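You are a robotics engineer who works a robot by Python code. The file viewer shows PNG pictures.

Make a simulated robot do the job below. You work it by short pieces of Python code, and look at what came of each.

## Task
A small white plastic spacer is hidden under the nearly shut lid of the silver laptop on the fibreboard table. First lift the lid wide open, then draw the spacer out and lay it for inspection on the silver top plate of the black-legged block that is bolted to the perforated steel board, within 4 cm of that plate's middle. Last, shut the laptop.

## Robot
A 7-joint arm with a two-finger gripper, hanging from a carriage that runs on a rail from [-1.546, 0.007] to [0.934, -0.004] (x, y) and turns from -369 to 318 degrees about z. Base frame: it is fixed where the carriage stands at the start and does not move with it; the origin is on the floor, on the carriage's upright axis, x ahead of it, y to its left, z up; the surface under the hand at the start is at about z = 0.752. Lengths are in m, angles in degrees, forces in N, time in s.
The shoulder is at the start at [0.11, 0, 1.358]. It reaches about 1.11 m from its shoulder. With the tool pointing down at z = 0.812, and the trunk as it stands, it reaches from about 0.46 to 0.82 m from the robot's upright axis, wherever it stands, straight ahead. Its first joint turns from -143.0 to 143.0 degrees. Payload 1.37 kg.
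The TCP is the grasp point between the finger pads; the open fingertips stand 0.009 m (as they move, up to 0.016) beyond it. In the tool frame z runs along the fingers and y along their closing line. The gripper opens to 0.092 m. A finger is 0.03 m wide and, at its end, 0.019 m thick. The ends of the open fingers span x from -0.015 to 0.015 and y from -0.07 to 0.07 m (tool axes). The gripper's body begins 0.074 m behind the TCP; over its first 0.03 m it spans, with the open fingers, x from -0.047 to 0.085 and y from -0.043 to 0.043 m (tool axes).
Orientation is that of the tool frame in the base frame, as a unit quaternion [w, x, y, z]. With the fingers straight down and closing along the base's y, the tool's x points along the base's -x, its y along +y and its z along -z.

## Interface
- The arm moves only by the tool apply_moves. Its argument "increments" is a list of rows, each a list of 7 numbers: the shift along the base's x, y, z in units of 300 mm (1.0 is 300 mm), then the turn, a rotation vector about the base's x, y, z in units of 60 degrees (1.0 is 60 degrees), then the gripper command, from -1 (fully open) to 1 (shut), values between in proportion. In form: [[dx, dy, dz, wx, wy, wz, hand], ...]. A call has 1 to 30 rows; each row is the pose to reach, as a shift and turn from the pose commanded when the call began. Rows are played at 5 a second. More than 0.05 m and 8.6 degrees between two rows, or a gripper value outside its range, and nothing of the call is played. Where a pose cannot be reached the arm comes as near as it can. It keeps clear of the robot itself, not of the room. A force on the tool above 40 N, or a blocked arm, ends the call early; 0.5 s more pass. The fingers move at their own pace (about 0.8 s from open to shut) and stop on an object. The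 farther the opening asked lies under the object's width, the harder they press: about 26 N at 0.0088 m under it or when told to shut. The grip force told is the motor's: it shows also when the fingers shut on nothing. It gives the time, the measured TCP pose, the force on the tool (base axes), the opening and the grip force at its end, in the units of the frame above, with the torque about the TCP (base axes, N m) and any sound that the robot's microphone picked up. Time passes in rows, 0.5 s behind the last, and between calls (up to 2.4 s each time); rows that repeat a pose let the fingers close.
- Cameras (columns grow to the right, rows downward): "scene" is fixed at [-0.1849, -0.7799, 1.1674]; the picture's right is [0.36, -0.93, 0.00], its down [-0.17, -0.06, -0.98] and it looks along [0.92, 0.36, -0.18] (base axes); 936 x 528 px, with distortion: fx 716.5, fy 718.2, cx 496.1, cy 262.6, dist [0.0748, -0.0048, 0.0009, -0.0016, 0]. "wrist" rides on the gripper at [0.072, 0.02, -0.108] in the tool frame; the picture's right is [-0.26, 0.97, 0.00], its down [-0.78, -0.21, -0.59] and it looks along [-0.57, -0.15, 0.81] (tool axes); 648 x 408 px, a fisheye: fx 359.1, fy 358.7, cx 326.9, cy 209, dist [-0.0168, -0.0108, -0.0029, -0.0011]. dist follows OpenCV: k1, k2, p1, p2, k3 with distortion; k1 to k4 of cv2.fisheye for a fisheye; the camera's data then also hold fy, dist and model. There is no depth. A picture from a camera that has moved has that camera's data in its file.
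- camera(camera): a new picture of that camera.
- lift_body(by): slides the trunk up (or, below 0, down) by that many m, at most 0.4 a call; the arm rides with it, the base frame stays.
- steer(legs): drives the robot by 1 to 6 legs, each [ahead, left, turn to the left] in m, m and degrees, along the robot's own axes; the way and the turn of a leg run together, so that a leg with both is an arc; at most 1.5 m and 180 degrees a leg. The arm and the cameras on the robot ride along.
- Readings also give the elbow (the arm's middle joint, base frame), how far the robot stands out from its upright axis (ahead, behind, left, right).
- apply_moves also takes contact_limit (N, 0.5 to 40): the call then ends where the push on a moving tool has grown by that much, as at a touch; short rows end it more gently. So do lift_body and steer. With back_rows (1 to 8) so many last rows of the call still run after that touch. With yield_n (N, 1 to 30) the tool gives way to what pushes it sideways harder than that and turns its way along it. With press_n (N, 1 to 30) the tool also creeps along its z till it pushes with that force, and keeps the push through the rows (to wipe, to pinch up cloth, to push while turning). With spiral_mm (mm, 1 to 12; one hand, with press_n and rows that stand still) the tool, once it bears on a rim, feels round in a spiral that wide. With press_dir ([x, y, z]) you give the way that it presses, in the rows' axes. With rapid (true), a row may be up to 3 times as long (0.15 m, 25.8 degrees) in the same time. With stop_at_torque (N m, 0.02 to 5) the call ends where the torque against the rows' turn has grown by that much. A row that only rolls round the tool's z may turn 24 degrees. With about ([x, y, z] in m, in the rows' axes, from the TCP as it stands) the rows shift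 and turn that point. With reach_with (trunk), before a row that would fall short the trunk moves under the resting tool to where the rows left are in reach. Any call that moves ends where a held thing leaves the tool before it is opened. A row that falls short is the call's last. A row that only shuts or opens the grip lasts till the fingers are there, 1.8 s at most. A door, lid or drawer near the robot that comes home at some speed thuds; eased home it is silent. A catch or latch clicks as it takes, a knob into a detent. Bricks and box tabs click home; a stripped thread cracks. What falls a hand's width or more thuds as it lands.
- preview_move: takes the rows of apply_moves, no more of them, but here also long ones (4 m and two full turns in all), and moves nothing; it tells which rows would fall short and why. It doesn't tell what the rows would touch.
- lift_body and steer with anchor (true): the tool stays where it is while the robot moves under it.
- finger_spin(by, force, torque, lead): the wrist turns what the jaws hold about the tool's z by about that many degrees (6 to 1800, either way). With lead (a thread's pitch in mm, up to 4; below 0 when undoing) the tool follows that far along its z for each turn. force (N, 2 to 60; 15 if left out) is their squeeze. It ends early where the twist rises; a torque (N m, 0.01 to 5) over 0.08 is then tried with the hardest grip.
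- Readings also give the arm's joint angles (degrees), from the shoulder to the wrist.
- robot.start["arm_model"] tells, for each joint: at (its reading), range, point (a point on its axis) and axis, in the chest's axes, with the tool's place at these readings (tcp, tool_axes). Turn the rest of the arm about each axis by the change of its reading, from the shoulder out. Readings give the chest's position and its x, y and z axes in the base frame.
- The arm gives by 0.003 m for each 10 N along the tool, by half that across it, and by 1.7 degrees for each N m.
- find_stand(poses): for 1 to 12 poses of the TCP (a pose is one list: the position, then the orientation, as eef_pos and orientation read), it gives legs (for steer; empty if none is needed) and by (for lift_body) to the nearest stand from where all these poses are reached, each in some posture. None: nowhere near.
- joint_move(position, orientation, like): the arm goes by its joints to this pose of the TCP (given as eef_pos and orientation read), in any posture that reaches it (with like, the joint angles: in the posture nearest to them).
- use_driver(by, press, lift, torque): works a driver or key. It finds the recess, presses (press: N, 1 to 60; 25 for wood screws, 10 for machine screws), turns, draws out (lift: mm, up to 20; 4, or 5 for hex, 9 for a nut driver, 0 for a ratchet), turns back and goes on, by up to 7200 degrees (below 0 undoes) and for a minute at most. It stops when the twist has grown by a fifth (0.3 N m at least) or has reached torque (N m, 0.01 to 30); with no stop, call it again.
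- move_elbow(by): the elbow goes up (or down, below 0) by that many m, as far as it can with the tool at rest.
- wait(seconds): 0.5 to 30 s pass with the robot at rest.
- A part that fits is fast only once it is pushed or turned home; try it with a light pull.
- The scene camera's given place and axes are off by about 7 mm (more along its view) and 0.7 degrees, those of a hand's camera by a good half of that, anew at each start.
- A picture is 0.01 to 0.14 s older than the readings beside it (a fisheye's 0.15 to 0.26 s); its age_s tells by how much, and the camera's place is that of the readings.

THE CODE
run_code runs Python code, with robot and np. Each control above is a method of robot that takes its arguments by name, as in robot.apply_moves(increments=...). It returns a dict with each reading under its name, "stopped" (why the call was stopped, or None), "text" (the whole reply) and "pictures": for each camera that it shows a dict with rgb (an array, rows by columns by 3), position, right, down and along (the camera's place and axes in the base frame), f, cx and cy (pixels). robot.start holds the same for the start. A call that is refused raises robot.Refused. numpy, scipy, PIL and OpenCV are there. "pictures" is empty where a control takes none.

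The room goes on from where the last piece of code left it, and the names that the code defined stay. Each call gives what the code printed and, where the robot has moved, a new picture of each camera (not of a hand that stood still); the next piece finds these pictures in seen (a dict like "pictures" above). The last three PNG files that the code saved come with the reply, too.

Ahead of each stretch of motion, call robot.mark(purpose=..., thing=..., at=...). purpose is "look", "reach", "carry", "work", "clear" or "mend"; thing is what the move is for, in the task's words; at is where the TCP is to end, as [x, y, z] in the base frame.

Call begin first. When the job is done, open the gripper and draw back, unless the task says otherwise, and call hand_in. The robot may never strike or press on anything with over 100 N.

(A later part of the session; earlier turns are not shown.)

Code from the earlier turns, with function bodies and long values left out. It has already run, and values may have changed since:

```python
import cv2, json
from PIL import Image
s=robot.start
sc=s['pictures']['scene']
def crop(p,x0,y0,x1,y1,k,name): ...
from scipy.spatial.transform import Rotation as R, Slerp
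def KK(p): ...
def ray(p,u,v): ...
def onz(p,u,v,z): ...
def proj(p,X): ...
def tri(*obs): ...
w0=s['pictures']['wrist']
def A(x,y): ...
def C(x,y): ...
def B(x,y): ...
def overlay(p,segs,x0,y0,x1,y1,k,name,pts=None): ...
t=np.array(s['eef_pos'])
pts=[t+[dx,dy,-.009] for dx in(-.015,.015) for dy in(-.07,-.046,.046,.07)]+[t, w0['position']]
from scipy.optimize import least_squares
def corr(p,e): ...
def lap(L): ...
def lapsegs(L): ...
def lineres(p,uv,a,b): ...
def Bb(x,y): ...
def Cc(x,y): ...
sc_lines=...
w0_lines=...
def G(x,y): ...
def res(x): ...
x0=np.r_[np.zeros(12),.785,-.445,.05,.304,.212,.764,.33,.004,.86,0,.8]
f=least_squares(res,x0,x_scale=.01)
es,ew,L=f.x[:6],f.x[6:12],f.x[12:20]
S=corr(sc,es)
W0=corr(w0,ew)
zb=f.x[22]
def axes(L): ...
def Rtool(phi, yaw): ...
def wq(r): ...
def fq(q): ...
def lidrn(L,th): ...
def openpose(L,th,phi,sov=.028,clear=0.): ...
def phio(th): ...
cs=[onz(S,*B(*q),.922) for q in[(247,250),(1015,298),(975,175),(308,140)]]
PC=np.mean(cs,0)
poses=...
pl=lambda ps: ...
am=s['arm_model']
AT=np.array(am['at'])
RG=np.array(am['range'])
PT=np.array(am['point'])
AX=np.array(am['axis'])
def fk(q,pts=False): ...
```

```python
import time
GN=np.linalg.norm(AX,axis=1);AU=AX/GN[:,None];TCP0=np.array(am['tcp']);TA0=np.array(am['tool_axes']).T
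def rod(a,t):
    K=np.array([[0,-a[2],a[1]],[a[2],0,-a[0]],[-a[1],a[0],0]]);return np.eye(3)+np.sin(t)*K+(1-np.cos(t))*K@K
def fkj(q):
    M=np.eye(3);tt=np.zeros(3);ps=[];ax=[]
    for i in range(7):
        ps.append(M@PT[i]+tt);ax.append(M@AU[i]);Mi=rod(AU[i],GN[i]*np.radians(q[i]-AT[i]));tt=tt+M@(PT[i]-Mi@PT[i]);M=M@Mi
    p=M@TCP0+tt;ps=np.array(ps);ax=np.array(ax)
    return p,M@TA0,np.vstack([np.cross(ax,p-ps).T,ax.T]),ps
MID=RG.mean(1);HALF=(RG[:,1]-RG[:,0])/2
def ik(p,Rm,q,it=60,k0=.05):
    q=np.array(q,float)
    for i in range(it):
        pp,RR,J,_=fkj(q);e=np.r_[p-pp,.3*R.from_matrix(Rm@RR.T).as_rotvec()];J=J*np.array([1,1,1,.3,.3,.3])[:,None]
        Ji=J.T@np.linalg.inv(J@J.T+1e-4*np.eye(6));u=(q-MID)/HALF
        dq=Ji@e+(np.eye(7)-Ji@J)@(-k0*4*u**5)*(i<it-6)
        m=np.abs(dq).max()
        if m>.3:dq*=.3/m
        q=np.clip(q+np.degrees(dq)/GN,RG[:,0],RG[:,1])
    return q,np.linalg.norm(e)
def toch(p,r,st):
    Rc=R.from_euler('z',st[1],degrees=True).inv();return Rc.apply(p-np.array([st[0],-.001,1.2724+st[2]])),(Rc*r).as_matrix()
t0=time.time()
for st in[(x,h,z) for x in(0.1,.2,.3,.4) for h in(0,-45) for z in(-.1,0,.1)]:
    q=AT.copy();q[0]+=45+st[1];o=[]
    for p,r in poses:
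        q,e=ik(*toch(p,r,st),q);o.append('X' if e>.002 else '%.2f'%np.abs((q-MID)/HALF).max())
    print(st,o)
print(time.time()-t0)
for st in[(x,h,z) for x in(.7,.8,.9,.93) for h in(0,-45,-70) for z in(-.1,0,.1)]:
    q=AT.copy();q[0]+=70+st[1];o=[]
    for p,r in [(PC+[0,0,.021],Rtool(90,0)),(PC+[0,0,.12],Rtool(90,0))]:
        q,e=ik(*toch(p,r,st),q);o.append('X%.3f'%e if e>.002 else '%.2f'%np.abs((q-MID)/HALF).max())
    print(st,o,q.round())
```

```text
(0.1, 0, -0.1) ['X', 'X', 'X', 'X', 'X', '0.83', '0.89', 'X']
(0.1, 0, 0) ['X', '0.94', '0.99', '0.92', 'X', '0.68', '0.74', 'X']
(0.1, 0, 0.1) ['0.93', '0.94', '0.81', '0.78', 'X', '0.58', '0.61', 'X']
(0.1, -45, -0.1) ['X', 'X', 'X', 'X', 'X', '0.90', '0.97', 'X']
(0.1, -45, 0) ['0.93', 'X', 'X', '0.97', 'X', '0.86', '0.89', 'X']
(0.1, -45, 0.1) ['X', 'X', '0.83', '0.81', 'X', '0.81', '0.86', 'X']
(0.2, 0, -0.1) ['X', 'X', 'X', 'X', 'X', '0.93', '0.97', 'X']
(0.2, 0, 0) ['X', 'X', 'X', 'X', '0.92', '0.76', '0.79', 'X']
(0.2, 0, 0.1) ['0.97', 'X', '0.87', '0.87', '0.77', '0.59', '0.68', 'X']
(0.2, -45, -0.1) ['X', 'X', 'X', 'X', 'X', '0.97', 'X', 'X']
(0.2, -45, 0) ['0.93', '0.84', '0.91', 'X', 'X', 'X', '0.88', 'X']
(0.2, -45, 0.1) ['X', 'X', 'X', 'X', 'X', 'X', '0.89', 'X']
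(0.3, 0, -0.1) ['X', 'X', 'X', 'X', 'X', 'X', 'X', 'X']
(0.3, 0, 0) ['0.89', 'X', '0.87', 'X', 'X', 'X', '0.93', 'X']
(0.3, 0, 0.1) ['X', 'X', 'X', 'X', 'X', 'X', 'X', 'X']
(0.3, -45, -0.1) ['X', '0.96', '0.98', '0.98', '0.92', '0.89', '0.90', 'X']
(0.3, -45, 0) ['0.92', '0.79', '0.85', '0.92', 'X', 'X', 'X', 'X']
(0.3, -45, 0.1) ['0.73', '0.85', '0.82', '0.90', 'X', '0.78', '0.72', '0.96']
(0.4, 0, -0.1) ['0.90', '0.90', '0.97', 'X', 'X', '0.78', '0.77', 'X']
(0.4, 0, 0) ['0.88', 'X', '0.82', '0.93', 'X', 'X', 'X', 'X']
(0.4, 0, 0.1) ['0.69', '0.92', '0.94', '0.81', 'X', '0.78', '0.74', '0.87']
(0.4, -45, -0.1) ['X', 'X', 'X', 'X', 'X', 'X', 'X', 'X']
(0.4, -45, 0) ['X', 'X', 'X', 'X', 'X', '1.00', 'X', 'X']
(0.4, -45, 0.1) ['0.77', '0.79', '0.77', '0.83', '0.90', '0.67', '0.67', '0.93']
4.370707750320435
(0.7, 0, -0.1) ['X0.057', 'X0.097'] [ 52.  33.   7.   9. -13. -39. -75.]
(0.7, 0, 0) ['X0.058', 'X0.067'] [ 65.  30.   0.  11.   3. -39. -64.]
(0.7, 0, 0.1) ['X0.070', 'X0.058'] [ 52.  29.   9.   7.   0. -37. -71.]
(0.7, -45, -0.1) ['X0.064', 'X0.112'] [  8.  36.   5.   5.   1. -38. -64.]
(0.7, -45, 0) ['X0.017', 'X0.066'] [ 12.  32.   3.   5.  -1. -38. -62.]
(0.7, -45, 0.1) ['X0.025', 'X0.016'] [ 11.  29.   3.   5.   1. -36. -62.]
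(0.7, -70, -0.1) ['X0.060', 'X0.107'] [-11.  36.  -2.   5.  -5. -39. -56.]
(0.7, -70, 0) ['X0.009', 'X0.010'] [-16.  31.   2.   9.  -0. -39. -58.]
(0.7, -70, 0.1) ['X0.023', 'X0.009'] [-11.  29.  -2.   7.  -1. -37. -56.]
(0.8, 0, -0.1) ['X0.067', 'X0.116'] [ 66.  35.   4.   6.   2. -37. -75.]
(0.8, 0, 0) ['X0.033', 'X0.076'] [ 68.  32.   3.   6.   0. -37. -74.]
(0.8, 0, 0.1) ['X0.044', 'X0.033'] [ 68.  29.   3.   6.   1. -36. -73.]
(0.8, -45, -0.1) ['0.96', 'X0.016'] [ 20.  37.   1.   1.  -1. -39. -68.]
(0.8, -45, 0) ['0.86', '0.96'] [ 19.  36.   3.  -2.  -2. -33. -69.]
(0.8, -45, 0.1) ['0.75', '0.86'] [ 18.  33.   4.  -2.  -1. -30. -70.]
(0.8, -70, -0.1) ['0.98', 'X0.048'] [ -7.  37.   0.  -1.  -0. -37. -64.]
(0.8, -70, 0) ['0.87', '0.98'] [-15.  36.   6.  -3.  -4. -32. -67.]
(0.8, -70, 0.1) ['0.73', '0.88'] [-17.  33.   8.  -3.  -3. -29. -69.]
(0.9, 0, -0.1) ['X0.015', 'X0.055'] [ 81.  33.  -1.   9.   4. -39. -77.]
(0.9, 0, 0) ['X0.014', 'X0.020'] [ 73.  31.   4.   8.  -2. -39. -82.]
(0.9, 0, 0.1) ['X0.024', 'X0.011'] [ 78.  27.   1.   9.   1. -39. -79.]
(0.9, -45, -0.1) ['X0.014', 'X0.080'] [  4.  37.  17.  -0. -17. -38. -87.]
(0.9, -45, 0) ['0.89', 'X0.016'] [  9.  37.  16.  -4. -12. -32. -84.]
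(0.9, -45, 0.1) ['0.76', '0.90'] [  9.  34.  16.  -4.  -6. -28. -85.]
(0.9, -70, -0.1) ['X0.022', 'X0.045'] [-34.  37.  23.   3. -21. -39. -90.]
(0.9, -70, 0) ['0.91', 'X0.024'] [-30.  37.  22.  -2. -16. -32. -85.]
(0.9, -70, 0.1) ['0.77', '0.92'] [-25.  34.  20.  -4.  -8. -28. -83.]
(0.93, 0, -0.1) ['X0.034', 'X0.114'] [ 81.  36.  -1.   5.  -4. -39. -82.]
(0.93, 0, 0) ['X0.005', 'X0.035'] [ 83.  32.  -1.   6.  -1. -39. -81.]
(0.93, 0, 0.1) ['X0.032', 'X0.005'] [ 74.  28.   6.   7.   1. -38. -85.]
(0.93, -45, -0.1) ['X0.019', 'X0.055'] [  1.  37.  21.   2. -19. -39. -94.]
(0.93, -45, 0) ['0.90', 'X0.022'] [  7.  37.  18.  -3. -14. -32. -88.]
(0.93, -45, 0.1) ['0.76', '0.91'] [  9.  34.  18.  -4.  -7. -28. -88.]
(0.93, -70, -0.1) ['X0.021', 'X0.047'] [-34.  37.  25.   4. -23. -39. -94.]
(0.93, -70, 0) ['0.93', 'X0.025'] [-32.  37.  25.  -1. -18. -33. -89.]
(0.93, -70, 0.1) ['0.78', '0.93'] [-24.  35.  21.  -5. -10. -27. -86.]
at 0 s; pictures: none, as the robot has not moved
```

```python
def ik(p,Rm,q0,wm=.002,wq0=0.):
    q0=np.clip(np.array(q0,float),RG[:,0]+.01,RG[:,1]-.01);Wt=np.array([1,1,1,.3,.3,.3])
    def fn(q):
        pp,RR,J,_=fkj(q);return np.r_[Wt*np.r_[pp-p,R.from_matrix(RR@Rm.T).as_rotvec()],wm*((q-MID)/HALF)**3,wq0*np.radians(q-q0)*GN]
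    def jc(q):
        pp,RR,J,_=fkj(q);return np.vstack([Wt[:,None]*J*GN*np.pi/180,np.diag(wm*3*((q-MID)/HALF)**2/HALF),np.diag(wq0*np.pi/180*GN)])
    f=least_squares(fn,q0,jc,bounds=(RG[:,0],RG[:,1]),x_scale=1/GN*10,max_nfev=60)
    return f.x,np.linalg.norm(f.fun[:6])
t0=time.time()
for st in[(x,h,z) for x in(.3,.4,.5,.6,.7) for h in(0,-30,-60) for z in(0,.1)]:
    q=AT.copy();q[0]+=70+st[1];o=[];qs=[]
    for p,r in poses+[(PC+[0,0,.021],Rtool(90,0)),(PC+[0,0,.021],Rtool(80,-.7))]:
        q,e=ik(*toch(p,r,st),q);qs.append(q);o.append('X%.2f'%e if e>.002 else '%.2f'%np.abs((q-MID)/HALF).max())
    print(st,' '.join(o),qs[0].round(),qs[7].round())
print(time.time()-t0)
```

```text
(0.3, 0, 0) 0.99 X0.01 X0.03 X0.03 0.97 0.80 0.86 0.93 X0.24 X0.22 [  55.   27.   34.  -17.   51.  -23. -168.] [ 64.  35. -18.  -1.   8. -32. -31.]
(0.3, 0, 0.1) 0.98 0.98 0.99 0.93 0.86 0.75 0.81 0.84 X0.25 X0.23 [  50.   20.   30.  -13.   71.  -27. -168.] [ 15.  32.  19.  -3.  -4. -28. -54.]
(0.3, -30, 0) X0.03 X0.05 X0.06 X0.05 X0.02 0.88 0.94 0.94 X0.22 X0.19 [  20.   26.   36.  -17.   50.  -24. -170.] [ 37.  35. -23.  -1.  11. -32. -23.]
(0.3, -30, 0.1) X0.00 X0.03 X0.02 0.97 0.89 0.85 0.91 0.87 X0.23 X0.20 [   3.   16.   36.  -15.   80.  -30. -172.] [-23.  33.  21.  -5.  -6. -26. -50.]
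(0.3, -60, 0) X0.06 X0.07 X0.07 X0.05 1.00 0.89 0.97 0.93 X0.22 X0.19 [ -17.   24.   36.  -17.   54.  -25. -170.] [ -1.  35. -21.  -1.  10. -33. -19.]
(0.3, -60, 0.1) X0.02 X0.05 X0.03 0.97 0.89 0.87 0.93 0.86 X0.23 X0.21 [ -37.   14.   36.  -16.   90.  -32. -172.] [-56.  33.  20.  -4.  -5. -27. -45.]
(0.4, 0, 0) 0.98 X0.01 X0.05 X0.05 X0.03 0.90 0.93 1.00 X0.19 X0.16 [  69.   27.   31.  -16.   42.  -24. -168.] [ 90.  37. -31.  -1.  19. -32. -30.]
(0.4, 0, 0.1) 0.99 0.98 1.00 0.99 0.92 0.86 0.89 0.95 X0.20 X0.17 [  67.   21.   27.  -12.   60.  -27. -170.] [ 18.  35.  22. -10. -13. -21. -58.]
(0.4, -30, 0) X0.01 X0.05 X0.07 X0.08 X0.04 0.98 1.00 1.00 X0.16 X0.13 [  34.   27.   36.  -17.   38.  -24. -172.] [ 63.  37. -36.   1.  20. -33. -21.]
(0.4, -30, 0.1) X0.01 X0.03 X0.04 X0.01 0.94 0.95 1.00 0.98 X0.17 X0.14 [  15.   15.   36.  -12.   73.  -32. -172.] [-16.  36.  22. -12. -16. -19. -50.]
(0.4, -60, 0) X0.05 X0.08 X0.09 X0.09 X0.04 1.00 1.00 1.00 X0.16 X0.13 [  -2.   25.   36.  -17.   41.  -24. -172.] [ 27.  37. -35.   1.  20. -33. -16.]
(0.4, -60, 0.1) X0.02 X0.08 X0.08 X0.04 0.97 0.93 0.99 X0.05 X0.35 X0.32 [ -46.    5.   36.  -15.  109.  -39. -167.] [-137.  -24.   35.   -8.  162.  -37.  -44.]
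(0.5, 0, 0) 0.96 1.00 X0.05 X0.08 X0.05 0.96 0.96 X0.03 X0.13 X0.11 [  83.   27.   27.  -14.   35.  -26. -165.] [106.  37. -36.   1.  22. -34. -34.]
(0.5, 0, 0.1) 0.97 0.96 1.00 1.00 0.98 0.91 0.91 1.00 X0.15 X0.12 [  86.   22.   22.  -10.   50.  -27. -167.] [ 32.  37.  18. -16. -17. -15. -57.]
(0.5, -30, 0) X0.00 X0.03 X0.08 X0.10 X0.08 X0.01 X0.01 X0.09 X0.11 X0.08 [  43.   27.   36.  -15.   31.  -26. -172.] [ 20.  37.  -1. -17.   2. -16. -51.]
(0.5, -30, 0.1) 1.00 X0.01 X0.04 X0.03 X0.00 X0.01 X0.01 X0.01 X0.12 X0.09 [  27.   15.   36.  -10.   67.  -34. -172.] [ -4.  37.  20. -17. -21. -14. -50.]
(0.5, -60, 0) X0.03 X0.07 X0.10 X0.12 X0.09 X0.03 X0.04 X0.09 X0.10 X0.07 [  12.   27.   36.  -17.   29.  -24. -172.] [-17.  37.  -1. -17.   2. -16. -44.]
(0.5, -60, 0.1) X0.03 X0.04 X0.07 X0.05 X0.01 X0.03 X0.03 X0.01 X0.11 X0.08 [ -15.   11.   36.  -11.   80.  -36. -172.] [-41.  37.  20. -17. -21. -14. -44.]
(0.6, 0, 0) 0.94 0.94 X0.04 X0.08 X0.07 1.00 0.96 X0.09 X0.09 X0.06 [  97.   27.   22.  -11.   31.  -29. -161.] [ 65.  37.  -2. -17.   3. -16. -66.]
(0.6, 0, 0.1) 0.93 0.94 1.00 X0.01 1.00 0.96 0.92 X0.01 X0.10 X0.08 [ 105.   22.   14.   -7.   41.  -29. -159.] [ 85.  37. -20. -17.  21. -14. -66.]
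(0.6, -30, 0) 0.99 1.00 X0.07 X0.11 X0.10 X0.01 X0.00 X0.11 X0.06 X0.03 [  66.   28.   26.  -14.   27.  -26. -170.] [ 38.  37.  -9. -17.  10. -17. -61.]
(0.6, -30, 0.1) 0.85 0.89 1.00 X0.02 X0.01 0.99 0.93 X0.03 X0.07 X0.04 [ 120.   21.  -14.   -8.   30.  -23. -142.] [ 57.  37. -26. -17.  27. -14. -61.]
(0.6, -60, 0) X0.01 X0.04 X0.09 X0.13 X0.11 X0.04 X0.04 X0.12 X0.05 X0.02 [  21.   27.   36.  -14.   23.  -27. -172.] [  4.  37. -12. -17.  13. -17. -54.]
(0.6, -60, 0.1) X0.01 X0.02 X0.06 X0.07 X0.04 X0.04 X0.03 X0.05 X0.06 X0.03 [   1.   12.   36.   -8.   69.  -36. -172.] [-43.  37.  30. -17. -31. -14. -53.]
(0.7, 0, 0) 0.90 0.89 X0.02 X0.08 X0.08 0.96 0.90 X0.11 X0.05 X0.03 [ 113.   27.   15.   -7.   30.  -33. -155.] [ 82.  37.  -8. -17.   9. -17. -77.]
(0.7, 0, 0.1) 0.89 0.92 0.93 1.00 X0.01 0.92 0.83 X0.04 X0.07 X0.04 [ 118.   20.   10.   -0.   38.  -35. -147.] [ 43.  37.  28. -17. -28. -14. -76.]
(0.7, -30, 0) 0.86 0.93 X0.04 X0.09 X0.10 1.00 0.97 X0.13 X0.02 0.80 [ 120.   27.  -11.  -10.   33.  -27. -148.] [ 60.  37. -17. -17.  19. -17. -74.]
(0.7, -30, 0.1) 0.87 0.90 0.95 X0.02 X0.02 0.93 0.90 X0.05 X0.03 X0.00 [ 112.   22.   -4.   -5.   29.  -29. -149.] [ 75.  37. -31. -17.  33. -13. -74.]
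(0.7, -60, 0) 1.00 1.00 X0.08 X0.13 X0.13 X0.04 X0.02 X0.15 X0.00 0.82 [  47.   28.   23.  -14.   22.  -26. -172.] [-20.  37.  20. -17. -20. -18. -66.]
(0.7, -60, 0.1) 0.81 0.81 X0.01 X0.05 X0.05 X0.01 1.00 X0.06 X0.02 0.71 [ 103.   21.  -18.   -6.   22.  -26. -140.] [ 40.  37. -34. -17.  35. -13. -66.]
4.078902959823608
at 0 s; pictures: none, as the robot has not moved
```

```python
def phio(th): return 45+(th-16)/(108-16)*30
poses=[(np.array([.53,-.46,.85]),Rtool(47,L[2]))]+[openpose(L,th,phio(th)) for th in(16,40,65,90,108)]+[(np.array([.668,-.45,.785]),Rtool(90,L[2])),(np.array([.668,-.45,1.03]),Rtool(90,L[2])),(np.array([.89,-.445,1.02]),Rtool(90,L[2])),(np.array([.89,-.445,.95]),Rtool(90,L[2])),(np.array([.6,-.457,.785]),Rtool(90,L[2]))]
out=[]
for st in[(x,h,z) for x in(.15,.2,.25,.3,.35,.45,.6,.8) for h in(30,0,-30) for z in(.1,.15,.2,.25,.3)]:
    q=AT.copy();q[0]+=70+st[1];o=[];qs=[];m=[]
    for p,r in poses:
        q,e=ik(*toch(p,r,st),q);qs.append(q);o.append('X%.2f'%e if e>.002 else '%.2f'%np.abs((q-MID)/HALF).max());m.append(np.abs((q-MID)/HALF).max() if e<.002 else 1+e)
    out.append((max(m),st,' '.join(o),qs[1].round(),qs[8].round()))
for o in sorted(out,key=lambda a:a[0])[:22]: print(*o[1:])
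for st in[(x,h,z) for x in(.8,.9) for h in(0,-20,-45) for z in(.1,.15,.2,.25)]:
    q=AT.copy();q[0]+=70+st[1];o=[]
    for p,r in [(PC+[0,0,.021],Rtool(90,0)),(PC+[0,0,.12],Rtool(90,0))]:
        q,e=ik(*toch(p,r,st),q);o.append('X%.3f'%e if e>.002 else '%.2f'%np.abs((q-MID)/HALF).max())
    print(st,o,q.round())
```

```text
(0.3, 0, 0.25) 0.70 0.66 0.70 0.77 0.82 0.83 0.52 0.85 0.67 0.61 0.50 [  75.    9.   11.    9.   67.  -26. -112.] [ 21.  27.  15.  -3.   5. -24. -55.]
(0.25, -30, 0.25) 0.88 0.62 0.65 0.75 0.81 0.82 0.47 0.87 0.66 0.70 0.56 [  22.    5.   18.   10.   88.  -23. -106.] [-10.  27.  11.  -2.   4. -25. -44.]
(0.35, 30, 0.2) 0.86 0.72 0.77 0.83 0.88 0.89 0.53 0.88 0.73 0.64 0.54 [  99.   11.   17.    7.   74.  -28. -116.] [ 55.  29.  16.  -3.   2. -26. -61.]
(0.3, -30, 0.3) 0.64 0.75 0.63 0.70 0.76 0.77 0.46 0.89 0.61 0.59 0.43 [  55.    9.    4.    4.   61.  -22. -129.] [-14.  25.  15.  -3.   8. -22. -52.]
(0.25, 0, 0.2) 0.94 0.73 0.72 0.81 0.87 0.87 0.60 0.88 0.72 0.73 0.58 [  37.    6.   26.    4.  105.  -26. -118.] [ 29.  28.   7.  -1.   1. -27. -46.]
(0.3, 30, 0.15) 0.90 0.84 0.86 0.83 0.78 0.74 0.50 0.95 0.77 0.73 0.57 [  81.   17.   25.   -6.   77.  -27. -145.] [ 61.  30.  10.  -1.   0. -28. -53.]
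(0.35, -30, 0.3) 0.69 0.73 0.65 0.70 0.77 0.79 0.51 0.95 0.64 0.52 0.51 [  65.    9.    3.    7.   53.  -24. -126.] [-16.  26.  19.  -6.   9. -19. -60.]
(0.35, 0, 0.2) 0.96 0.81 0.96 0.96 0.89 0.79 0.65 0.95 0.79 0.67 0.70 [  43.    8.   28.   -2.  101.  -30. -140.] [ 17.  31.  21.  -7.  -1. -21. -62.]
(0.35, 30, 0.15) 0.90 0.86 0.88 0.87 0.80 0.77 0.57 0.97 0.80 0.70 0.62 [  87.   17.   25.   -6.   72.  -27. -148.] [ 52.  31.  19.  -3.  -2. -27. -62.]
(0.25, 0, 0.15) 0.97 0.92 0.94 0.92 0.81 0.76 0.60 0.97 0.78 0.69 0.68 [  38.   16.   30.  -11.   85.  -27. -158.] [ 21.  30.  13.  -2.  -0. -28. -50.]
(0.3, 0, 0.15) 0.98 0.94 0.95 0.96 0.88 0.79 0.67 0.99 0.83 0.72 0.75 [  45.   17.   29.  -11.   80.  -27. -162.] [ 15.  32.  20.  -4.  -3. -25. -57.]
(0.45, 30, 0.15) 0.89 0.86 0.90 0.89 0.88 0.81 0.66 0.99 0.89 0.77 0.67 [ 100.   17.   24.   -4.   65.  -29. -148.] [ 55.  34.  23.  -9.  -9. -21. -69.]
(0.6, 0, 0.2) 0.88 0.83 0.96 0.96 0.98 0.98 0.78 1.00 0.97 0.91 0.72 [ 105.   15.   12.    3.   50.  -32. -142.] [ 35.  34.  27. -16. -17. -11. -78.]
(0.45, -30, 0.25) 0.99 0.79 0.73 0.78 0.83 0.86 0.71 1.00 1.00 0.93 0.71 [  35.    5.   23.    5.   92.  -28. -135.] [-12.   9.  33.  23.  67. -39. -19.]
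(0.6, 30, 0.15) 0.89 0.91 0.89 0.87 0.92 0.91 0.73 1.00 0.96 0.83 0.76 [ 128.   17.   15.    3.   53.  -33. -136.] [ 68.  36.  25. -14. -19. -16. -76.]
(0.3, -30, 0.25) 0.88 0.63 0.67 0.75 0.82 0.84 0.67 1.00 0.71 0.58 0.63 [  30.    5.   17.   11.   86.  -24. -108.] [-28.  26.  25.  -1.  11. -25. -57.]
(0.35, -30, 0.25) 0.83 0.66 0.69 0.76 0.83 0.85 0.70 1.00 0.99 0.88 0.71 [  37.    5.   17.   11.   82.  -26. -110.] [-23.  12.  30.  18.  51. -39. -28.]
(0.35, 0, 0.25) 0.78 0.69 0.72 0.78 0.83 0.85 0.64 1.00 0.95 0.60 0.57 [  79.    9.   12.    9.   68.  -27. -117.] [  8.  14.  30.  14.  43. -37. -43.]
(0.45, 0, 0.25) 0.86 0.75 0.77 0.80 0.84 0.86 0.69 1.00 1.00 0.92 0.69 [  92.   11.   11.    6.   61.  -29. -129.] [ 21.  10.  32.  21.  61. -39. -31.]
(0.45, 0, 0.2) 0.95 0.88 0.98 0.96 0.96 0.91 0.74 1.00 0.85 0.74 0.75 [  66.   12.   25.   -3.   77.  -30. -152.] [ 23.  33.  24. -12.  -8. -16. -69.]
(0.45, -30, 0.3) 0.77 X0.00 0.76 0.73 0.77 0.80 0.61 0.97 0.96 0.86 0.61 [  74.   10.    4.    5.   49.  -26. -135.] [-12.   8.  30.  22.  59. -37. -22.]
(0.35, 0, 0.15) 0.98 0.96 0.97 0.98 0.93 0.83 0.74 X0.00 0.88 0.76 0.82 [  54.   17.   28.  -11.   74.  -27. -165.] [ 16.  33.  22.  -8.  -8. -22. -60.]
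(0.8, 0, 0.1) ['X0.038', 'X0.026'] [ 68.  28.   3.   7.   0. -37. -73.]
(0.8, 0, 0.15) ['X0.048', 'X0.030'] [ 68.  27.   3.   7.   1. -35. -73.]
(0.8, 0, 0.2) ['X0.062', 'X0.038'] [ 68.  26.   3.   7.   1. -34. -73.]
(0.8, 0, 0.25) ['X0.078', 'X0.048'] [ 68.  24.   3.   7.   2. -32. -73.]
(0.8, -20, 0.1) ['X0.010', '0.92'] [ 47.  30.   3.   5.   0. -36. -72.]
(0.8, -20, 0.15) ['X0.021', 'X0.003'] [ 47.  27.   3.   7.   1. -36. -72.]
(0.8, -20, 0.2) ['X0.035', 'X0.011'] [ 47.  25.   3.   7.   1. -34. -72.]
(0.8, -20, 0.25) ['X0.052', 'X0.021'] [ 47.  24.   3.   7.   2. -33. -72.]
(0.8, -45, 0.1) ['0.74', '0.86'] [ 22.  33.   1.  -2.  -0. -30. -68.]
(0.8, -45, 0.15) ['0.79', '0.80'] [ 17.  31.   4.  -1.  -0. -29. -70.]
(0.8, -45, 0.2) ['X0.012', '0.74'] [ 19.  28.   2.   0.   0. -29. -69.]
(0.8, -45, 0.25) ['X0.029', '0.80'] [ 19.  25.   3.   5.   1. -31. -69.]
(0.9, 0, 0.1) ['X0.020', 'X0.008'] [ 76.  28.   3.   7.   0. -38. -81.]
(0.9, 0, 0.15) ['X0.030', 'X0.012'] [ 76.  27.   3.   7.   1. -36. -81.]
(0.9, 0, 0.2) ['X0.044', 'X0.020'] [ 76.  25.   3.   7.   1. -34. -80.]
(0.9, 0, 0.25) ['X0.061', 'X0.031'] [ 76.  24.   3.   7.   2. -32. -80.]
(0.9, -20, 0.1) ['0.77', '0.85'] [ 56.  32.   2.  -1.  -0. -30. -79.]
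(0.9, -20, 0.15) ['0.85', '0.78'] [ 55.  30.   3.  -1.  -0. -30. -80.]
(0.9, -20, 0.2) ['X0.016', '0.77'] [ 54.  28.   3.   2.   1. -30. -80.]
(0.9, -20, 0.25) ['X0.033', 'X0.002'] [ 54.  24.   3.   7.   2. -33. -79.]
(0.9, -45, 0.1) ['0.76', '0.89'] [  6.  34.  19.  -3.  -6. -29. -87.]
(0.9, -45, 0.15) ['0.70', '0.80'] [ 49.  31. -14.  -2.   1. -29. -66.]
(0.9, -45, 0.2) ['0.68', '0.76'] [ 12.  30.  14.  -2.   1. -26. -85.]
(0.9, -45, 0.25) ['X0.007', '0.73'] [  7.  26.  17.   1.   7. -28. -86.]
at 0 s; pictures: none, as the robot has not moved
```

```python
out=[]
for st in[(x,h,z) for x in(.2,.25,.3) for h in(-35,-45,-55) for z in(.2,.23,.26,.3)]:
    q=np.array([90+st[1],9,6,6,60,-24,-120.]);o=[];qs=[];m=[]
    for p,r in poses:
        q,e=ik(*toch(p,r,st),q);qs.append(q);o.append('X%.2f'%e if e>.002 else '%.2f'%np.abs((q-MID)/HALF).max());m.append(np.abs((q-MID)/HALF).max() if e<.002 else 1+e)
    q2,e2=ik(*toch(PC+[0,0,.021],Rtool(90,0),(.92,st[1],st[2])),[20,30,3,0,0,-28,-70])
    out.append((max(m),st,' '.join(o),qs[1].round(),qs[5].round(),round(e2,3)))
for o in sorted(out,key=lambda a:a[0]): print(*o[1:])
```

```text
(0.25, -35, 0.26) 0.65 0.61 0.64 0.73 0.80 0.80 0.48 0.87 0.65 0.75 0.54 [ 31.   5.  11.  13.  70. -24. -99.] [-22.  12.  24.  16.  48. -31. -33.] 0.017
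(0.25, -45, 0.26) 0.64 0.59 0.63 0.73 0.80 0.80 0.49 0.87 0.65 0.76 0.54 [ 18.   5.  11.  14.  71. -23. -96.] [-34.  11.  24.  16.  48. -31. -30.] 0.008
(0.3, -35, 0.3) 0.66 0.70 0.65 0.69 0.76 0.77 0.47 0.90 0.61 0.58 0.43 [  54.    8.    2.    8.   53.  -23. -120.] [-19.   9.  23.  17.  50. -30. -33.] 0.034
(0.3, -45, 0.3) 0.65 0.67 0.62 0.69 0.76 0.77 0.47 0.91 0.61 0.59 0.47 [  39.    6.    3.   10.   56.  -23. -115.] [-30.   9.  23.  18.  49. -30. -31.] 0.025
(0.3, -55, 0.3) 0.63 0.65 0.61 0.68 0.76 0.77 0.46 0.91 0.61 0.61 0.47 [  25.    6.    4.   11.   59.  -23. -112.] [-42.   9.  23.  17.  48. -30. -29.] 0.019
(0.3, -35, 0.26) 0.68 0.64 0.65 0.74 0.81 0.83 0.65 1.00 0.70 0.57 0.61 [  35.    5.   12.   13.   72.  -25. -103.] [-18.   9.  25.  20.  53. -32. -28.] 0.017
(0.3, -55, 0.26) 0.64 0.60 0.63 0.73 0.81 0.82 0.66 1.00 0.69 0.57 0.63 [ 10.   4.  12.  14.  74. -24. -97.] [-42.   9.  25.  20.  52. -32. -24.] 0.001
(0.3, -45, 0.26) 0.66 0.62 0.64 0.73 0.81 0.83 0.66 1.00 0.75 0.57 0.62 [  22.    4.   12.   14.   73.  -24. -100.] [-30.   9.  25.  20.  53. -32. -25.] 0.008
(0.25, -55, 0.26) 0.62 0.57 0.62 0.72 0.80 0.80 0.51 0.87 0.65 X0.01 0.55 [  5.   4.  11.  14.  71. -22. -93.] [-46.  12.  24.  16.  47. -31. -30.] 0.001
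(0.25, -35, 0.23) 0.66 0.61 0.67 0.77 0.84 0.85 0.68 X0.01 0.69 0.65 0.63 [ 25.   4.  15.  15.  75. -24. -89.] [-22.  12.  25.  18.  51. -33. -29.] 0.006
(0.25, -55, 0.23) 0.63 0.58 0.65 0.76 0.83 0.84 0.69 X0.01 0.68 0.70 0.65 [  0.   3.  15.  17.  75. -23. -83.] [-46.  12.  25.  18.  49. -33. -26.] 0.0
(0.25, -45, 0.23) 0.65 0.60 0.66 0.76 0.84 0.85 0.69 X0.01 0.69 0.66 0.64 [ 13.   4.  15.  16.  75. -23. -86.] [-34.  12.  25.  18.  50. -33. -27.] 0.0
(0.3, -35, 0.23) 0.69 0.64 0.68 0.77 0.84 0.87 0.73 X0.01 0.72 0.61 0.70 [ 30.   4.  16.  15.  78. -25. -94.] [-17.  10.  26.  21.  57. -34. -24.] 0.006
(0.3, -45, 0.23) 0.68 0.63 0.67 0.76 0.84 0.86 0.73 X0.01 0.70 0.61 0.72 [ 18.   3.  16.  16.  78. -24. -91.] [-29.  10.  26.  21.  56. -34. -22.] 0.0
(0.3, -55, 0.23) 0.66 0.61 0.66 0.76 0.84 0.86 0.73 X0.01 0.68 0.61 0.71 [  6.   3.  16.  17.  78. -24. -88.] [-41.  10.  26.  21.  55. -34. -20.] 0.0
(0.2, -35, 0.2) 0.66 0.60 0.68 0.79 0.86 0.85 0.62 0.88 0.76 X0.01 0.62 [ 18.   4.  16.  17.  75. -23. -76.] [-26.  14.  25.  15.  46. -33. -33.] 0.0
(0.2, -45, 0.2) 0.64 0.59 0.68 0.79 0.86 0.85 0.68 0.88 0.78 X0.01 0.63 [  6.   4.  16.  18.  74. -23. -72.] [-38.  15.  25.  15.  45. -33. -31.] 0.0
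(0.25, -35, 0.3) 0.63 0.75 0.60 0.69 0.75 0.73 X0.01 0.97 0.66 X0.02 0.45 [  41.    9.    5.    4.   68.  -20. -129.] [-23.  12.  22.  13.  45. -29. -39.] 0.034
(0.2, -55, 0.2) 0.63 0.57 0.67 0.79 0.86 0.84 0.64 0.88 0.85 X0.02 0.63 [ -7.   4.  16.  19.  73. -22. -69.] [-50.  15.  25.  15.  44. -33. -31.] 0.0
(0.25, -45, 0.3) 0.62 0.68 0.60 0.68 0.75 0.73 X0.00 0.97 0.67 X0.02 0.44 [  36.    8.    1.    8.   56.  -21. -116.] [-35.  12.  22.  14.  44. -29. -37.] 0.025
(0.2, -35, 0.23) 0.64 0.59 0.66 0.76 0.83 0.80 0.50 0.82 0.82 X0.02 0.53 [ 21.   5.  13.  15.  72. -23. -85.] [-27.  15.  24.  13.  44. -31. -37.] 0.006
(0.25, -55, 0.3) 0.60 0.65 0.60 0.68 0.75 0.72 X0.00 0.97 0.70 X0.02 0.41 [  24.    7.    1.    9.   55.  -21. -112.] [-47.  12.  22.  13.  43. -28. -36.] 0.019
(0.2, -45, 0.23) 0.62 0.57 0.65 0.76 0.82 0.80 0.52 0.82 0.85 X0.02 0.54 [  8.   5.  13.  16.  72. -22. -82.] [-39.  15.  24.  13.  43. -31. -35.] 0.0
(0.25, -35, 0.2) 0.68 0.63 0.69 0.80 0.87 0.89 0.76 X0.03 0.73 0.64 0.71 [ 23.   4.  17.  18.  78. -24. -80.] [-21.  12.  26.  19.  54. -35. -26.] 0.0
(0.2, -55, 0.23) 0.61 0.56 0.64 0.76 0.82 0.78 0.48 0.82 X0.01 X0.03 0.54 [ -4.   4.  13.  16.  71. -22. -79.] [-51.  15.  24.  12.  42. -30. -36.] 0.0
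(0.25, -55, 0.2) 0.65 0.59 0.68 0.79 0.87 0.88 0.76 X0.03 0.71 0.65 0.73 [ -1.   3.  17.  19.  76. -23. -73.] [-45.  12.  26.  19.  52. -34. -23.] 0.0
(0.25, -45, 0.2) 0.66 0.61 0.69 0.79 0.87 0.89 0.77 X0.03 0.71 0.64 0.71 [ 11.   3.  17.  18.  77. -24. -77.] [-33.  12.  26.  19.  53. -35. -24.] 0.0
(0.3, -35, 0.2) 0.71 0.66 0.71 0.80 0.88 0.90 0.78 X0.03 0.75 0.66 0.77 [ 29.   3.  18.  18.  80. -26. -85.] [-16.  10.  27.  22.  60. -35. -21.] 0.0
(0.3, -45, 0.2) 0.69 0.64 0.70 0.80 0.88 0.90 0.78 X0.03 0.74 0.66 0.77 [ 17.   3.  18.  18.  80. -25. -82.] [-28.  10.  27.  22.  60. -35. -19.] 0.0
(0.3, -55, 0.2) 0.68 0.62 0.69 0.79 0.87 0.90 0.78 X0.03 0.75 0.66 0.77 [  5.   2.  18.  19.  79. -24. -79.] [-40.  10.  27.  22.  59. -35. -17.] 0.0
(0.2, -35, 0.26) 0.63 0.58 0.63 0.73 0.79 0.61 0.55 1.00 X0.01 X0.03 0.42 [ 28.   6.   9.  12.  66. -22. -96.] [-26.  21.  22.   0.  33. -22. -63.] 0.017
(0.2, -45, 0.26) 0.61 0.56 0.62 0.72 0.79 0.58 0.53 0.79 X0.01 X0.03 0.44 [ 15.   6.   9.  13.  67. -22. -93.] [-37.  22.  21.  -0.  31. -21. -61.] 0.008
(0.2, -55, 0.26) 0.59 0.55 0.61 0.72 0.78 0.61 0.55 1.00 X0.01 X0.04 0.44 [  2.   5.   9.  14.  67. -21. -90.] [-50.  21.  22.   2.  33. -23. -56.] 0.001
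(0.2, -35, 0.3) 0.60 X0.01 0.58 0.68 0.73 0.52 X0.02 0.97 X0.02 X0.05 0.56 [  33.   10.    6.    3.   72.  -19. -127.] [-16.  20.  14.   1.  28. -20. -58.] 0.034
(0.2, -45, 0.3) 0.59 X0.00 0.61 0.67 0.73 0.51 X0.02 0.97 X0.02 X0.05 0.54 [  20.    9.    6.    2.   76.  -18. -129.] [-26.  21.  13.   1.  26. -20. -55.] 0.025
(0.2, -55, 0.3) 0.58 0.76 0.62 0.67 0.72 0.51 X0.03 0.97 X0.03 X0.05 0.56 [   7.    9.    7.    2.   80.  -18. -131.] [-36.  21.  12.   1.  24. -20. -52.] 0.019
at 0 s; pictures: none, as the robot has not moved
```

```python
def phio(th): return 45+(th-16)/(108-16)*22
P1=[(np.array([.53,-.46,.85]),Rtool(47,L[2]))]+[openpose(L,th,phio(th)) for th in(16,40,65,90,108)]+[(np.array([.668,-.45,.785]),Rtool(90,L[2])),(np.array([.668,-.45,1.02]),Rtool(90,L[2])),(np.array([.6,-.7,.99]),Rtool(90,L[2]))]
out=[]
for st in[(x,h,z) for x in(0,.05,.1,.15,.2) for h in(-50,) for z in(0,.1,.15,.2)]:
    q=np.array([10,4,16,16,70,-24,-80.]);o=[];qs=[];m=[]
    for p,r in P1:
        q,e=ik(*toch(p,r,st),q);qs.append(q);o.append('X%.2f'%e if e>.002 else '%.2f'%np.abs((q-MID)/HALF).max())
    print(st,' '.join(o),qs[1].round(),qs[5].round())
```

```text
(0, -50, 0) 0.79 0.72 0.84 0.92 0.78 X0.02 0.73 0.96 X0.06 [-20.  10.  22.  24.  65. -28. -21.] [-26.  28.   4.   7.  13. -30. -31.]
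(0, -50, 0.1) 0.69 0.61 0.73 0.81 0.67 X0.04 X0.03 0.84 X0.06 [-21.   9.  18.  20.  61. -24. -39.] [-26.  25.   4.   7.  14. -27. -32.]
(0, -50, 0.15) 0.63 0.55 0.68 0.75 0.60 X0.05 X0.05 0.77 X0.07 [-19.   9.  15.  16.  60. -21. -52.] [-26.  24.   3.   7.  14. -25. -32.]
(0, -50, 0.2) 0.58 0.49 0.61 0.67 X0.01 X0.06 X0.07 0.71 X0.08 [-10.  11.   8.  11.  56. -19. -71.] [-26.  22.   3.   7.  14. -23. -33.]
(0.05, -50, 0) 0.79 0.72 0.85 0.94 0.95 0.78 0.69 1.00 X0.03 [-15.   9.  23.  26.  70. -28. -19.] [-38.  30.  14.   3.  15. -28. -42.]
(0.05, -50, 0.1) 0.69 0.62 0.75 0.84 0.83 0.71 0.66 0.89 X0.04 [-17.   7.  19.  22.  64. -24. -38.] [-24.  25.   4.   7.  15. -28. -34.]
(0.05, -50, 0.15) 0.64 0.57 0.69 0.78 0.75 X0.01 X0.02 0.81 X0.04 [-16.   7.  16.  18.  63. -22. -50.] [-24.  24.   4.   7.  15. -26. -35.]
(0.05, -50, 0.2) 0.59 0.52 0.63 0.72 0.55 X0.03 X0.04 0.73 X0.05 [-12.   8.  12.  14.  63. -20. -67.] [-24.  22.   3.   7.  16. -24. -36.]
(0.1, -50, 0) 0.79 0.73 0.85 0.95 1.00 0.78 0.73 1.00 X0.01 [ -9.   8.  24.  28.  74. -28. -19.] [-54.  30.  28.   3.  18. -29. -53.]
(0.1, -50, 0.1) 0.70 0.63 0.75 0.85 0.89 0.66 0.57 0.97 X0.01 [-12.   6.  20.  23.  68. -25. -38.] [-48.  26.  24.   2.  26. -26. -53.]
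(0.1, -50, 0.15) 0.65 0.58 0.70 0.80 0.83 0.64 0.56 0.88 X0.02 [-12.   6.  17.  20.  67. -23. -50.] [-37.  26.  15.   0.  24. -22. -52.]
(0.1, -50, 0.2) 0.60 0.54 0.64 0.74 0.76 0.57 X0.01 1.00 X0.03 [ -9.   6.  14.  16.  66. -21. -66.] [-26.  24.   7.   2.  21. -21. -45.]
(0.15, -50, 0) 0.79 0.73 0.85 0.95 1.00 1.00 1.00 X0.14 0.88 [ -3.   7.  24.  29.  79. -29. -20.] [-45.  20.  29.  18.  52. -39. -24.]
(0.15, -50, 0.1) 0.70 0.64 0.76 0.86 0.91 0.90 0.88 X0.08 0.80 [ -6.   5.  21.  24.  72. -25. -40.] [-43.  17.  26.  17.  48. -35. -26.]
(0.15, -50, 0.15) 0.66 0.60 0.70 0.80 0.86 0.83 0.60 0.93 0.83 [ -7.   5.  18.  21.  70. -23. -52.] [-43.  16.  24.  15.  46. -32. -30.]
(0.15, -50, 0.2) 0.62 0.56 0.65 0.75 0.80 0.75 0.54 0.83 X0.01 [ -5.   5.  15.  17.  70. -22. -67.] [-43.  16.  23.  12.  43. -29. -37.]
(0.2, -50, 0) 0.81 0.74 0.85 0.95 1.00 1.00 1.00 X0.14 0.92 [  4.   7.  25.  30.  83. -29. -23.] [-44.  18.  34.  20.  66. -39. -18.]
(0.2, -50, 0.1) 0.72 0.65 0.76 0.86 0.92 0.93 0.91 X0.08 0.80 [ -0.   4.  21.  25.  76. -25. -44.] [-37.  15.  27.  21.  58. -36. -18.]
(0.2, -50, 0.15) 0.67 0.61 0.71 0.81 0.87 0.87 0.83 X0.05 0.73 [ -1.   3.  19.  22.  74. -24. -56.] [-38.  14.  25.  19.  54. -34. -22.]
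(0.2, -50, 0.2) 0.63 0.58 0.66 0.76 0.81 0.81 0.69 X0.02 0.71 [ -1.   4.  16.  18.  73. -23. -71.] [-38.  13.  24.  18.  50. -32. -27.]
at 0 s; pictures: none, as the robot has not moved
```

```python
def show(r):
    for k in('stopped','time_s','eef_pos','orientation','wrist_force','ft_torque','grip_width','gripper_force','joint angles','robot x, y, heading','chest position'):
        print(k,r.get(k),end='; ')
    print()
    known=('time_s','eef_pos','orientation','wrist_force','ft_torque','grip_width','gripper_force','joint angles','elbow','trunk travel','robot x','stands out','chest ')
    for l in r['text'].splitlines():
        if not l.startswith(known): print('  >',l)
robot.mark(purpose='reach',thing='lid of the silver laptop',at=[.583,-.459,.80])
r=robot.steer(legs=[[.145,0,-50]]);show(r)
wA=robot.camera(camera='wrist')['pictures']['wrist']
r=robot.lift_body(by=.17,anchor=True);show(r);last=r
```

```text
stopped None; time_s 2.8; eef_pos [0.7389, -0.5115, 1.0891]; orientation [0.0, 0.427, 0.904, -0.001]; wrist_force [0.7, 0.6, 0.6]; ft_torque [0.02, -0.01, 0.01]; grip_width 0.0917; gripper_force 0.1; joint angles [-41.0, 37.1, 18.4, 0.8, -13.4, -36.7, 1.3]; robot x, y, heading [0.1285, -0.0014, -50.7]; chest position [0.1255, -0.0004, 1.2732]; 
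stopped None; time_s 6.0; eef_pos [0.7391, -0.5109, 1.0915]; orientation [0.0, 0.427, 0.904, 0.001]; wrist_force [0.7, -1.1, 0.5]; ft_torque [0.08, 0.07, 0.03]; grip_width 0.0917; gripper_force 0.0; joint angles [-44.3, 33.8, 22.0, -2.7, -7.8, -29.2, 1.2]; robot x, y, heading [0.1286, -0.0013, -50.7]; chest position [0.1261, -0.0, 1.4438];
at 6 s; pictures: scene, wrist
```

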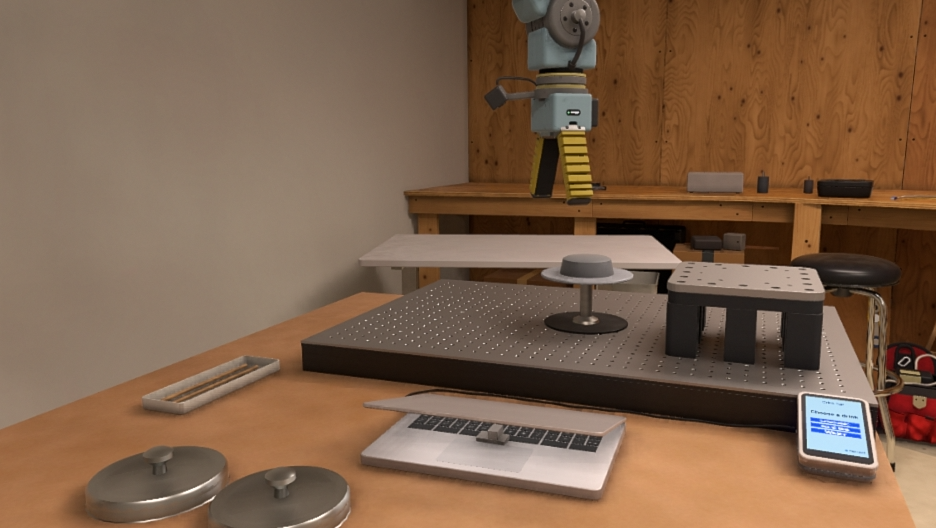

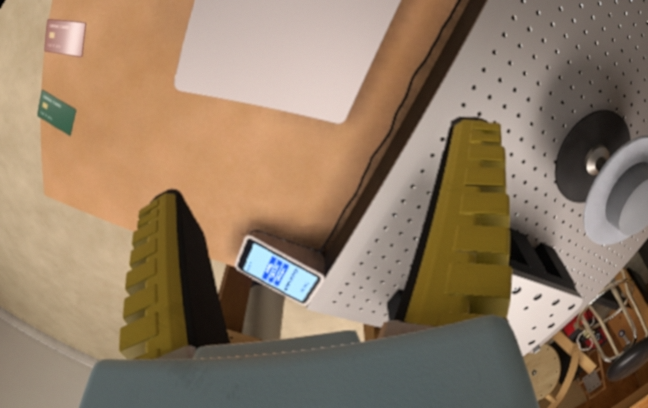

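```python
w1=seen['wrist'];s1=seen['scene'];r1=last
overlay(corr(w1,ew),lapsegs(L),140,0,440,160,5,'a.png')
t1=np.array(last['eef_pos']);R1=fq(last['orientation'])
pts=[t1+R1.apply([dx,dy,.009]) for dx in(-.015,.015) for dy in(-.046,.046)]+[t1, w1['position']]
overlay(corr(s1,es),[],470,40,620,220,6,'b.png',pts)
```

```text
at 6 s; pictures: a.png, b.png
```

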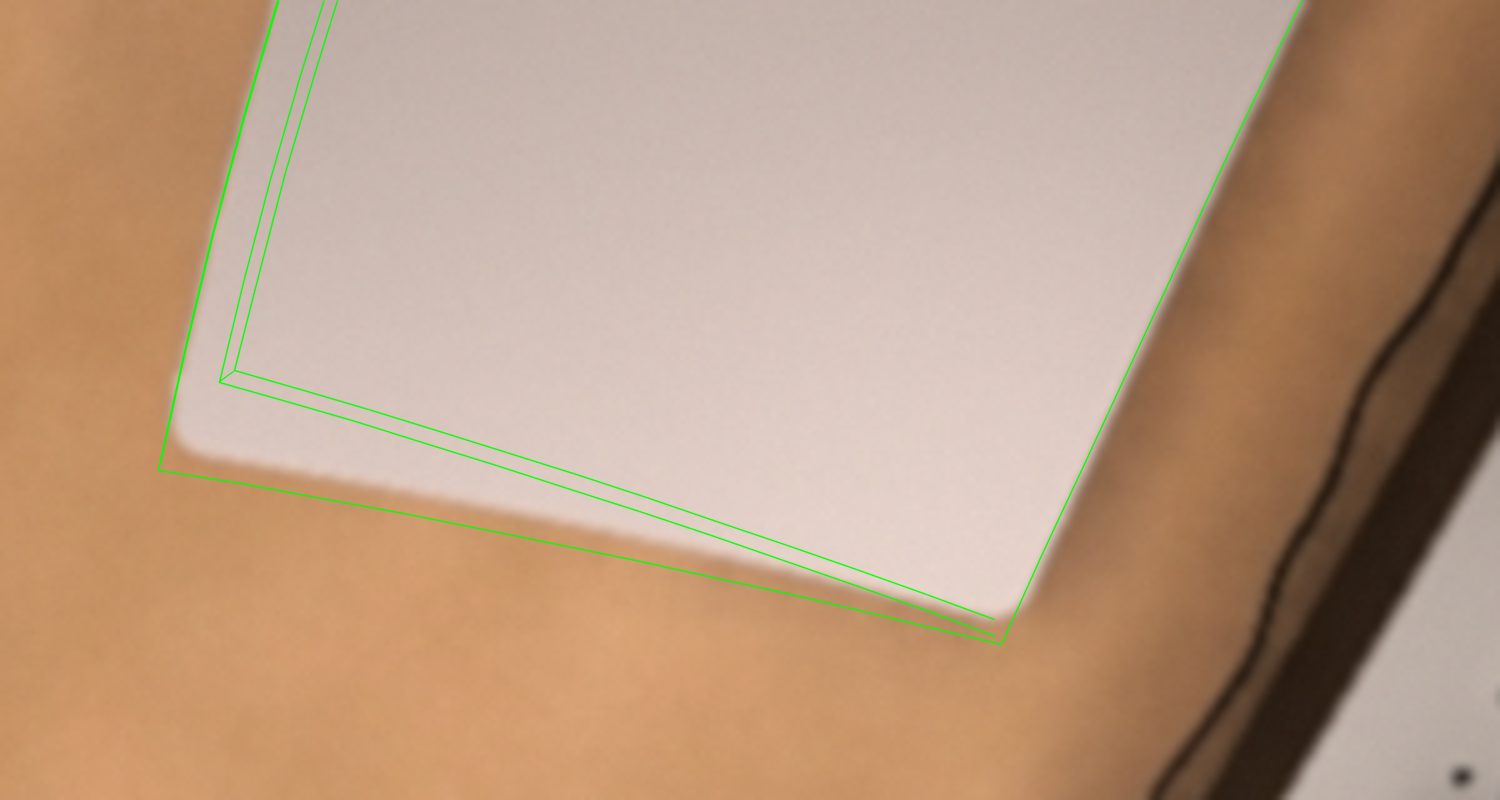

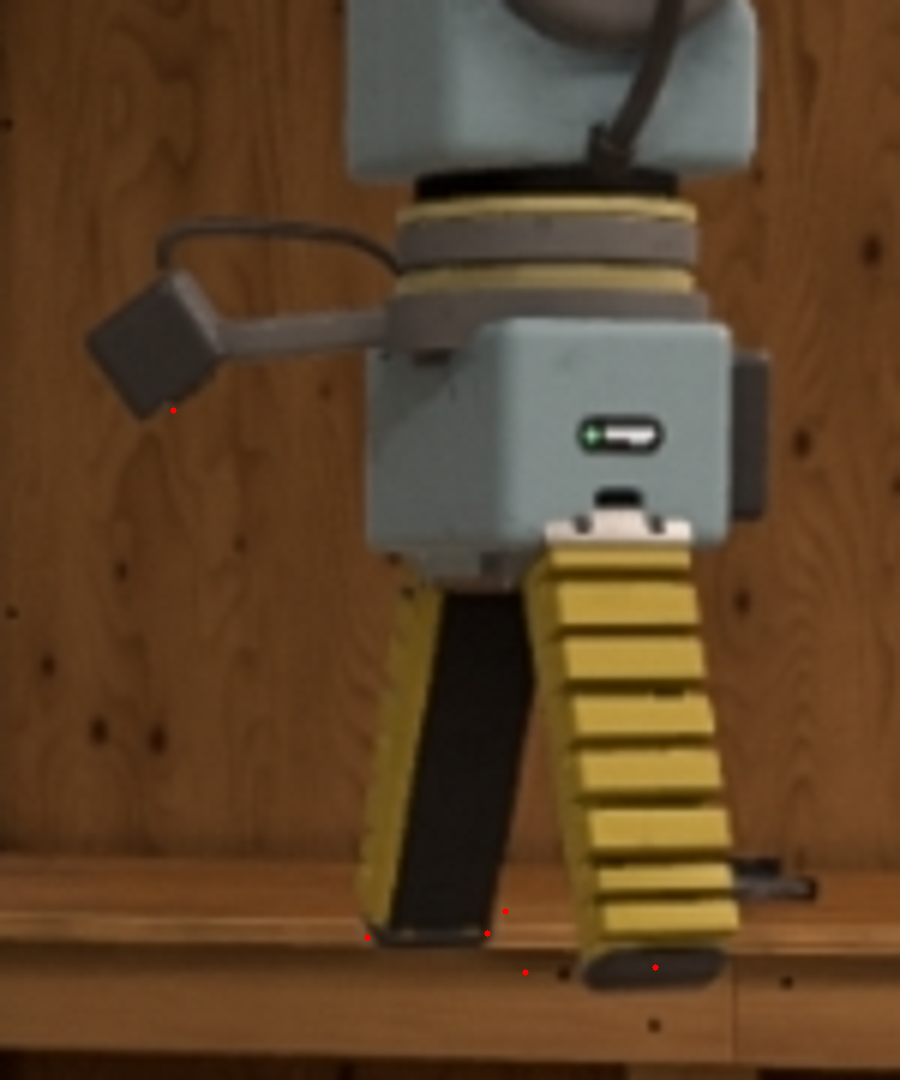

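```python
def Z(x0,y0,k): return lambda x,y:(x0+x/k-.5,y0+y/k-.5)
D=Z(140,0,5)
WOBS=[(w0,w0_lines),(w1,[(('lFLo','lFRo'),[D(268,10),D(176,380)]),(('lFRo','lBRo'),[D(230,460),D(950,610)]),(('lBLo','lBRo'),[D(1050,555),D(1305,10)])])]
G1=Z(470,40,6)
EXTRA=[]
def res(x):
    es,ew,L=x[:6],x[6:12],x[12:20]
    a=corr(sc,es);b=corr(w0,ew);P=lap(L);r=[]
    for (m,n),us in sc_lines:
        for uv in us: r.append(lineres(a,uv,P[m],P[n])/.5)
    for w,ls in WOBS:
        bb=corr(w,ew)
        for (m,n),us in ls:
            for uv in us: r.append(lineres(bb,uv,P[m],P[n])/1.)
    X=x[20:23]
    r+=list(proj(a,X)[0]-[302,342.5])+list(proj(b,X)[0]-C(677,442))
    Xb=np.r_[X[:2],.752]
    r+=list((proj(a,Xb)[0]-[303,369])/2)+list(proj(b,Xb)[0]-C(702,396))
    r+=list((proj(a,t+[0,0,-.009])[0]-(proj(sc,t+[0,0,-.009])[0]+[-8,2.2]))/1.2)
    r+=list((proj(a,t1+[0,0,-.009])[0]-G1(535,958))/1.2)
    r+=list(es[:3]/[.005,.005,.008])+list(es[3:]/np.radians(.5))+list(ew[:3]/.003)+list(ew[3:]/np.radians(.3))
    return np.array(r)
def refit():
    global f,es,ew,L,S
    f=least_squares(res,f.x,x_scale=.01);es,ew,L=f.x[:6],f.x[6:12],f.x[12:20];S=corr(sc,es)
    print(es,ew,L,f.x[20:],np.degrees(L[[2,6]]),f.cost);print(f.fun.round(1));print(np.sqrt(np.diag(np.linalg.inv(f.jac.T@f.jac)))[12:20])
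refit()
from scipy.interpolate import PchipInterpolator,CubicSpline
def cur(): return np.array(last['eef_pos']),fq(last['orientation'])
def torows(ps,gs,p0=None,r0=None):
    if p0 is None: p0,r0=cur()
    if np.isscalar(gs): gs=[gs]*len(ps)
    return [[float(v) for v in np.r_[(p-p0)/.3,np.degrees((r*r0.inv()).as_rotvec())/60,g]] for (p,r),g in zip(ps,gs)]
def flow(wps,v=.035,w=6.,nmin=3,ease=.25):
    p0,r0=cur();W=[(p0,r0)]+[(np.array(p,float),r) for p,r in wps]
    X=np.array([np.r_[p,(r*r0.inv()).as_rotvec()] for p,r in W])
    d=[max(np.linalg.norm(b[:3]-a[:3])/v,np.degrees(np.linalg.norm(b[3:]-a[3:]))/w,1e-3) for a,b in zip(X,X[1:])]
    T=np.r_[0,np.cumsum(d)];sp=PchipInterpolator(T,X);n=max(nmin,int(np.ceil(T[-1]/(1-ease))))
    u=(np.arange(n)+.5)/n;vel=np.minimum(1,np.minimum(u,1-u)/ease+.1);tt=np.cumsum(vel)/vel.sum()*T[-1]
    return [(x[:3],R.from_rotvec(x[3:])*r0) for x in sp(tt)]
def go(ps,gs,**k):
    global last
    last=robot.apply_moves(increments=torows(ps,gs),**k);show(last);print('target',ps[-1][0],'err',np.array(last['eef_pos'])-ps[-1][0],np.degrees((fq(last['orientation'])*ps[-1][1].inv()).as_rotvec()));return last
th0=np.degrees(L[6])
pin,Rin=openpose(L,th0,42,sov=.028,clear=.004)
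ppre=pin-Rin.apply([0,0,.045])+np.array([-.012,0,0])
print(pin,ppre,'low corner',pin+Rin.apply([.015,0,.016]),'cam',pin+Rin.apply([.09,.02,-.105]))
path=flow([(ppre+[.005,-.003,.07],Rtool(50,L[2]-.1)),(ppre,Rin)],v=.032,w=6)
print(len(path));print(np.array([p for p,_ in path]))
print(robot.preview_move(increments=torows(path+[(pin,Rin)]+[openpose(L,th,phio(th)) for th in(30,50,70,90,108)],1))['text'])
```

```text
[-0.0031  0.0003  0.0111  0.0023  0.0067  0.0044] [ 0.0027 -0.0005  0.001  -0.0003  0.0009  0.0001] [ 0.7939 -0.444   0.0465  0.3098  0.2172  0.7636  0.2841  0.0043] [ 0.8658 -0.0035  0.7998] [ 2.6645 16.279 ] 11.80651134771119
[-0.1 -0.4 -0.5  0.8  0.6 -0.2 -0.2  0.2 -0.2  0.   0.6  0.1  0.4 -0.2 -0.2  0.1  0.1  0.   0.1  0.2 -0.2  0.1 -1.2  0.4 -0.5 -0.1  0.2 -0.5 -1.3 -1.3 -1.2
  0.8  0.6  2.2  0.7  0.8 -0.   0.1 -0.3 -0.5 -0.4  0.2 -0.1 -0.  -0.1  0.2 -0.4  0.1 -0.1  0.8 -0.2 -1.1 -0.7 -0.6  0.1  1.4  0.3  0.8  0.5  0.9 -0.2  0.3
 -0.1  0.2  0. ]
[0.0023 0.0015 0.0038 0.0013 0.0014 0.0005 0.0027 0.0004]
[ 0.5818 -0.4539  0.8023] [ 0.5364 -0.4554  0.8324] low corner [ 0.5837 -0.4538  0.7804] cam [ 0.4428 -0.4403  0.8057]
17
[[ 0.7325 -0.5093  1.09  ]
 [ 0.7191 -0.506   1.0863]
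 [ 0.6995 -0.5011  1.0799]
 [ 0.6747 -0.495   1.0696]
 [ 0.6501 -0.4888  1.0564]
 [ 0.6277 -0.4832  1.0413]
 [ 0.6076 -0.4781  1.0245]
 [ 0.59   -0.4734  1.0062]
 [ 0.5749 -0.4693  0.9867]
 [ 0.5624 -0.4658  0.966 ]
 [ 0.5525 -0.4627  0.9445]
 [ 0.5454 -0.4602  0.9224]
 [ 0.5411 -0.4582  0.8997]
 [ 0.5384 -0.4568  0.8748]
 [ 0.537  -0.456   0.8536]
 [ 0.5365 -0.4556  0.8393]
 [ 0.5364 -0.4554  0.8324]]
every row is in reach
at 6 s; pictures: scene, wrist
```

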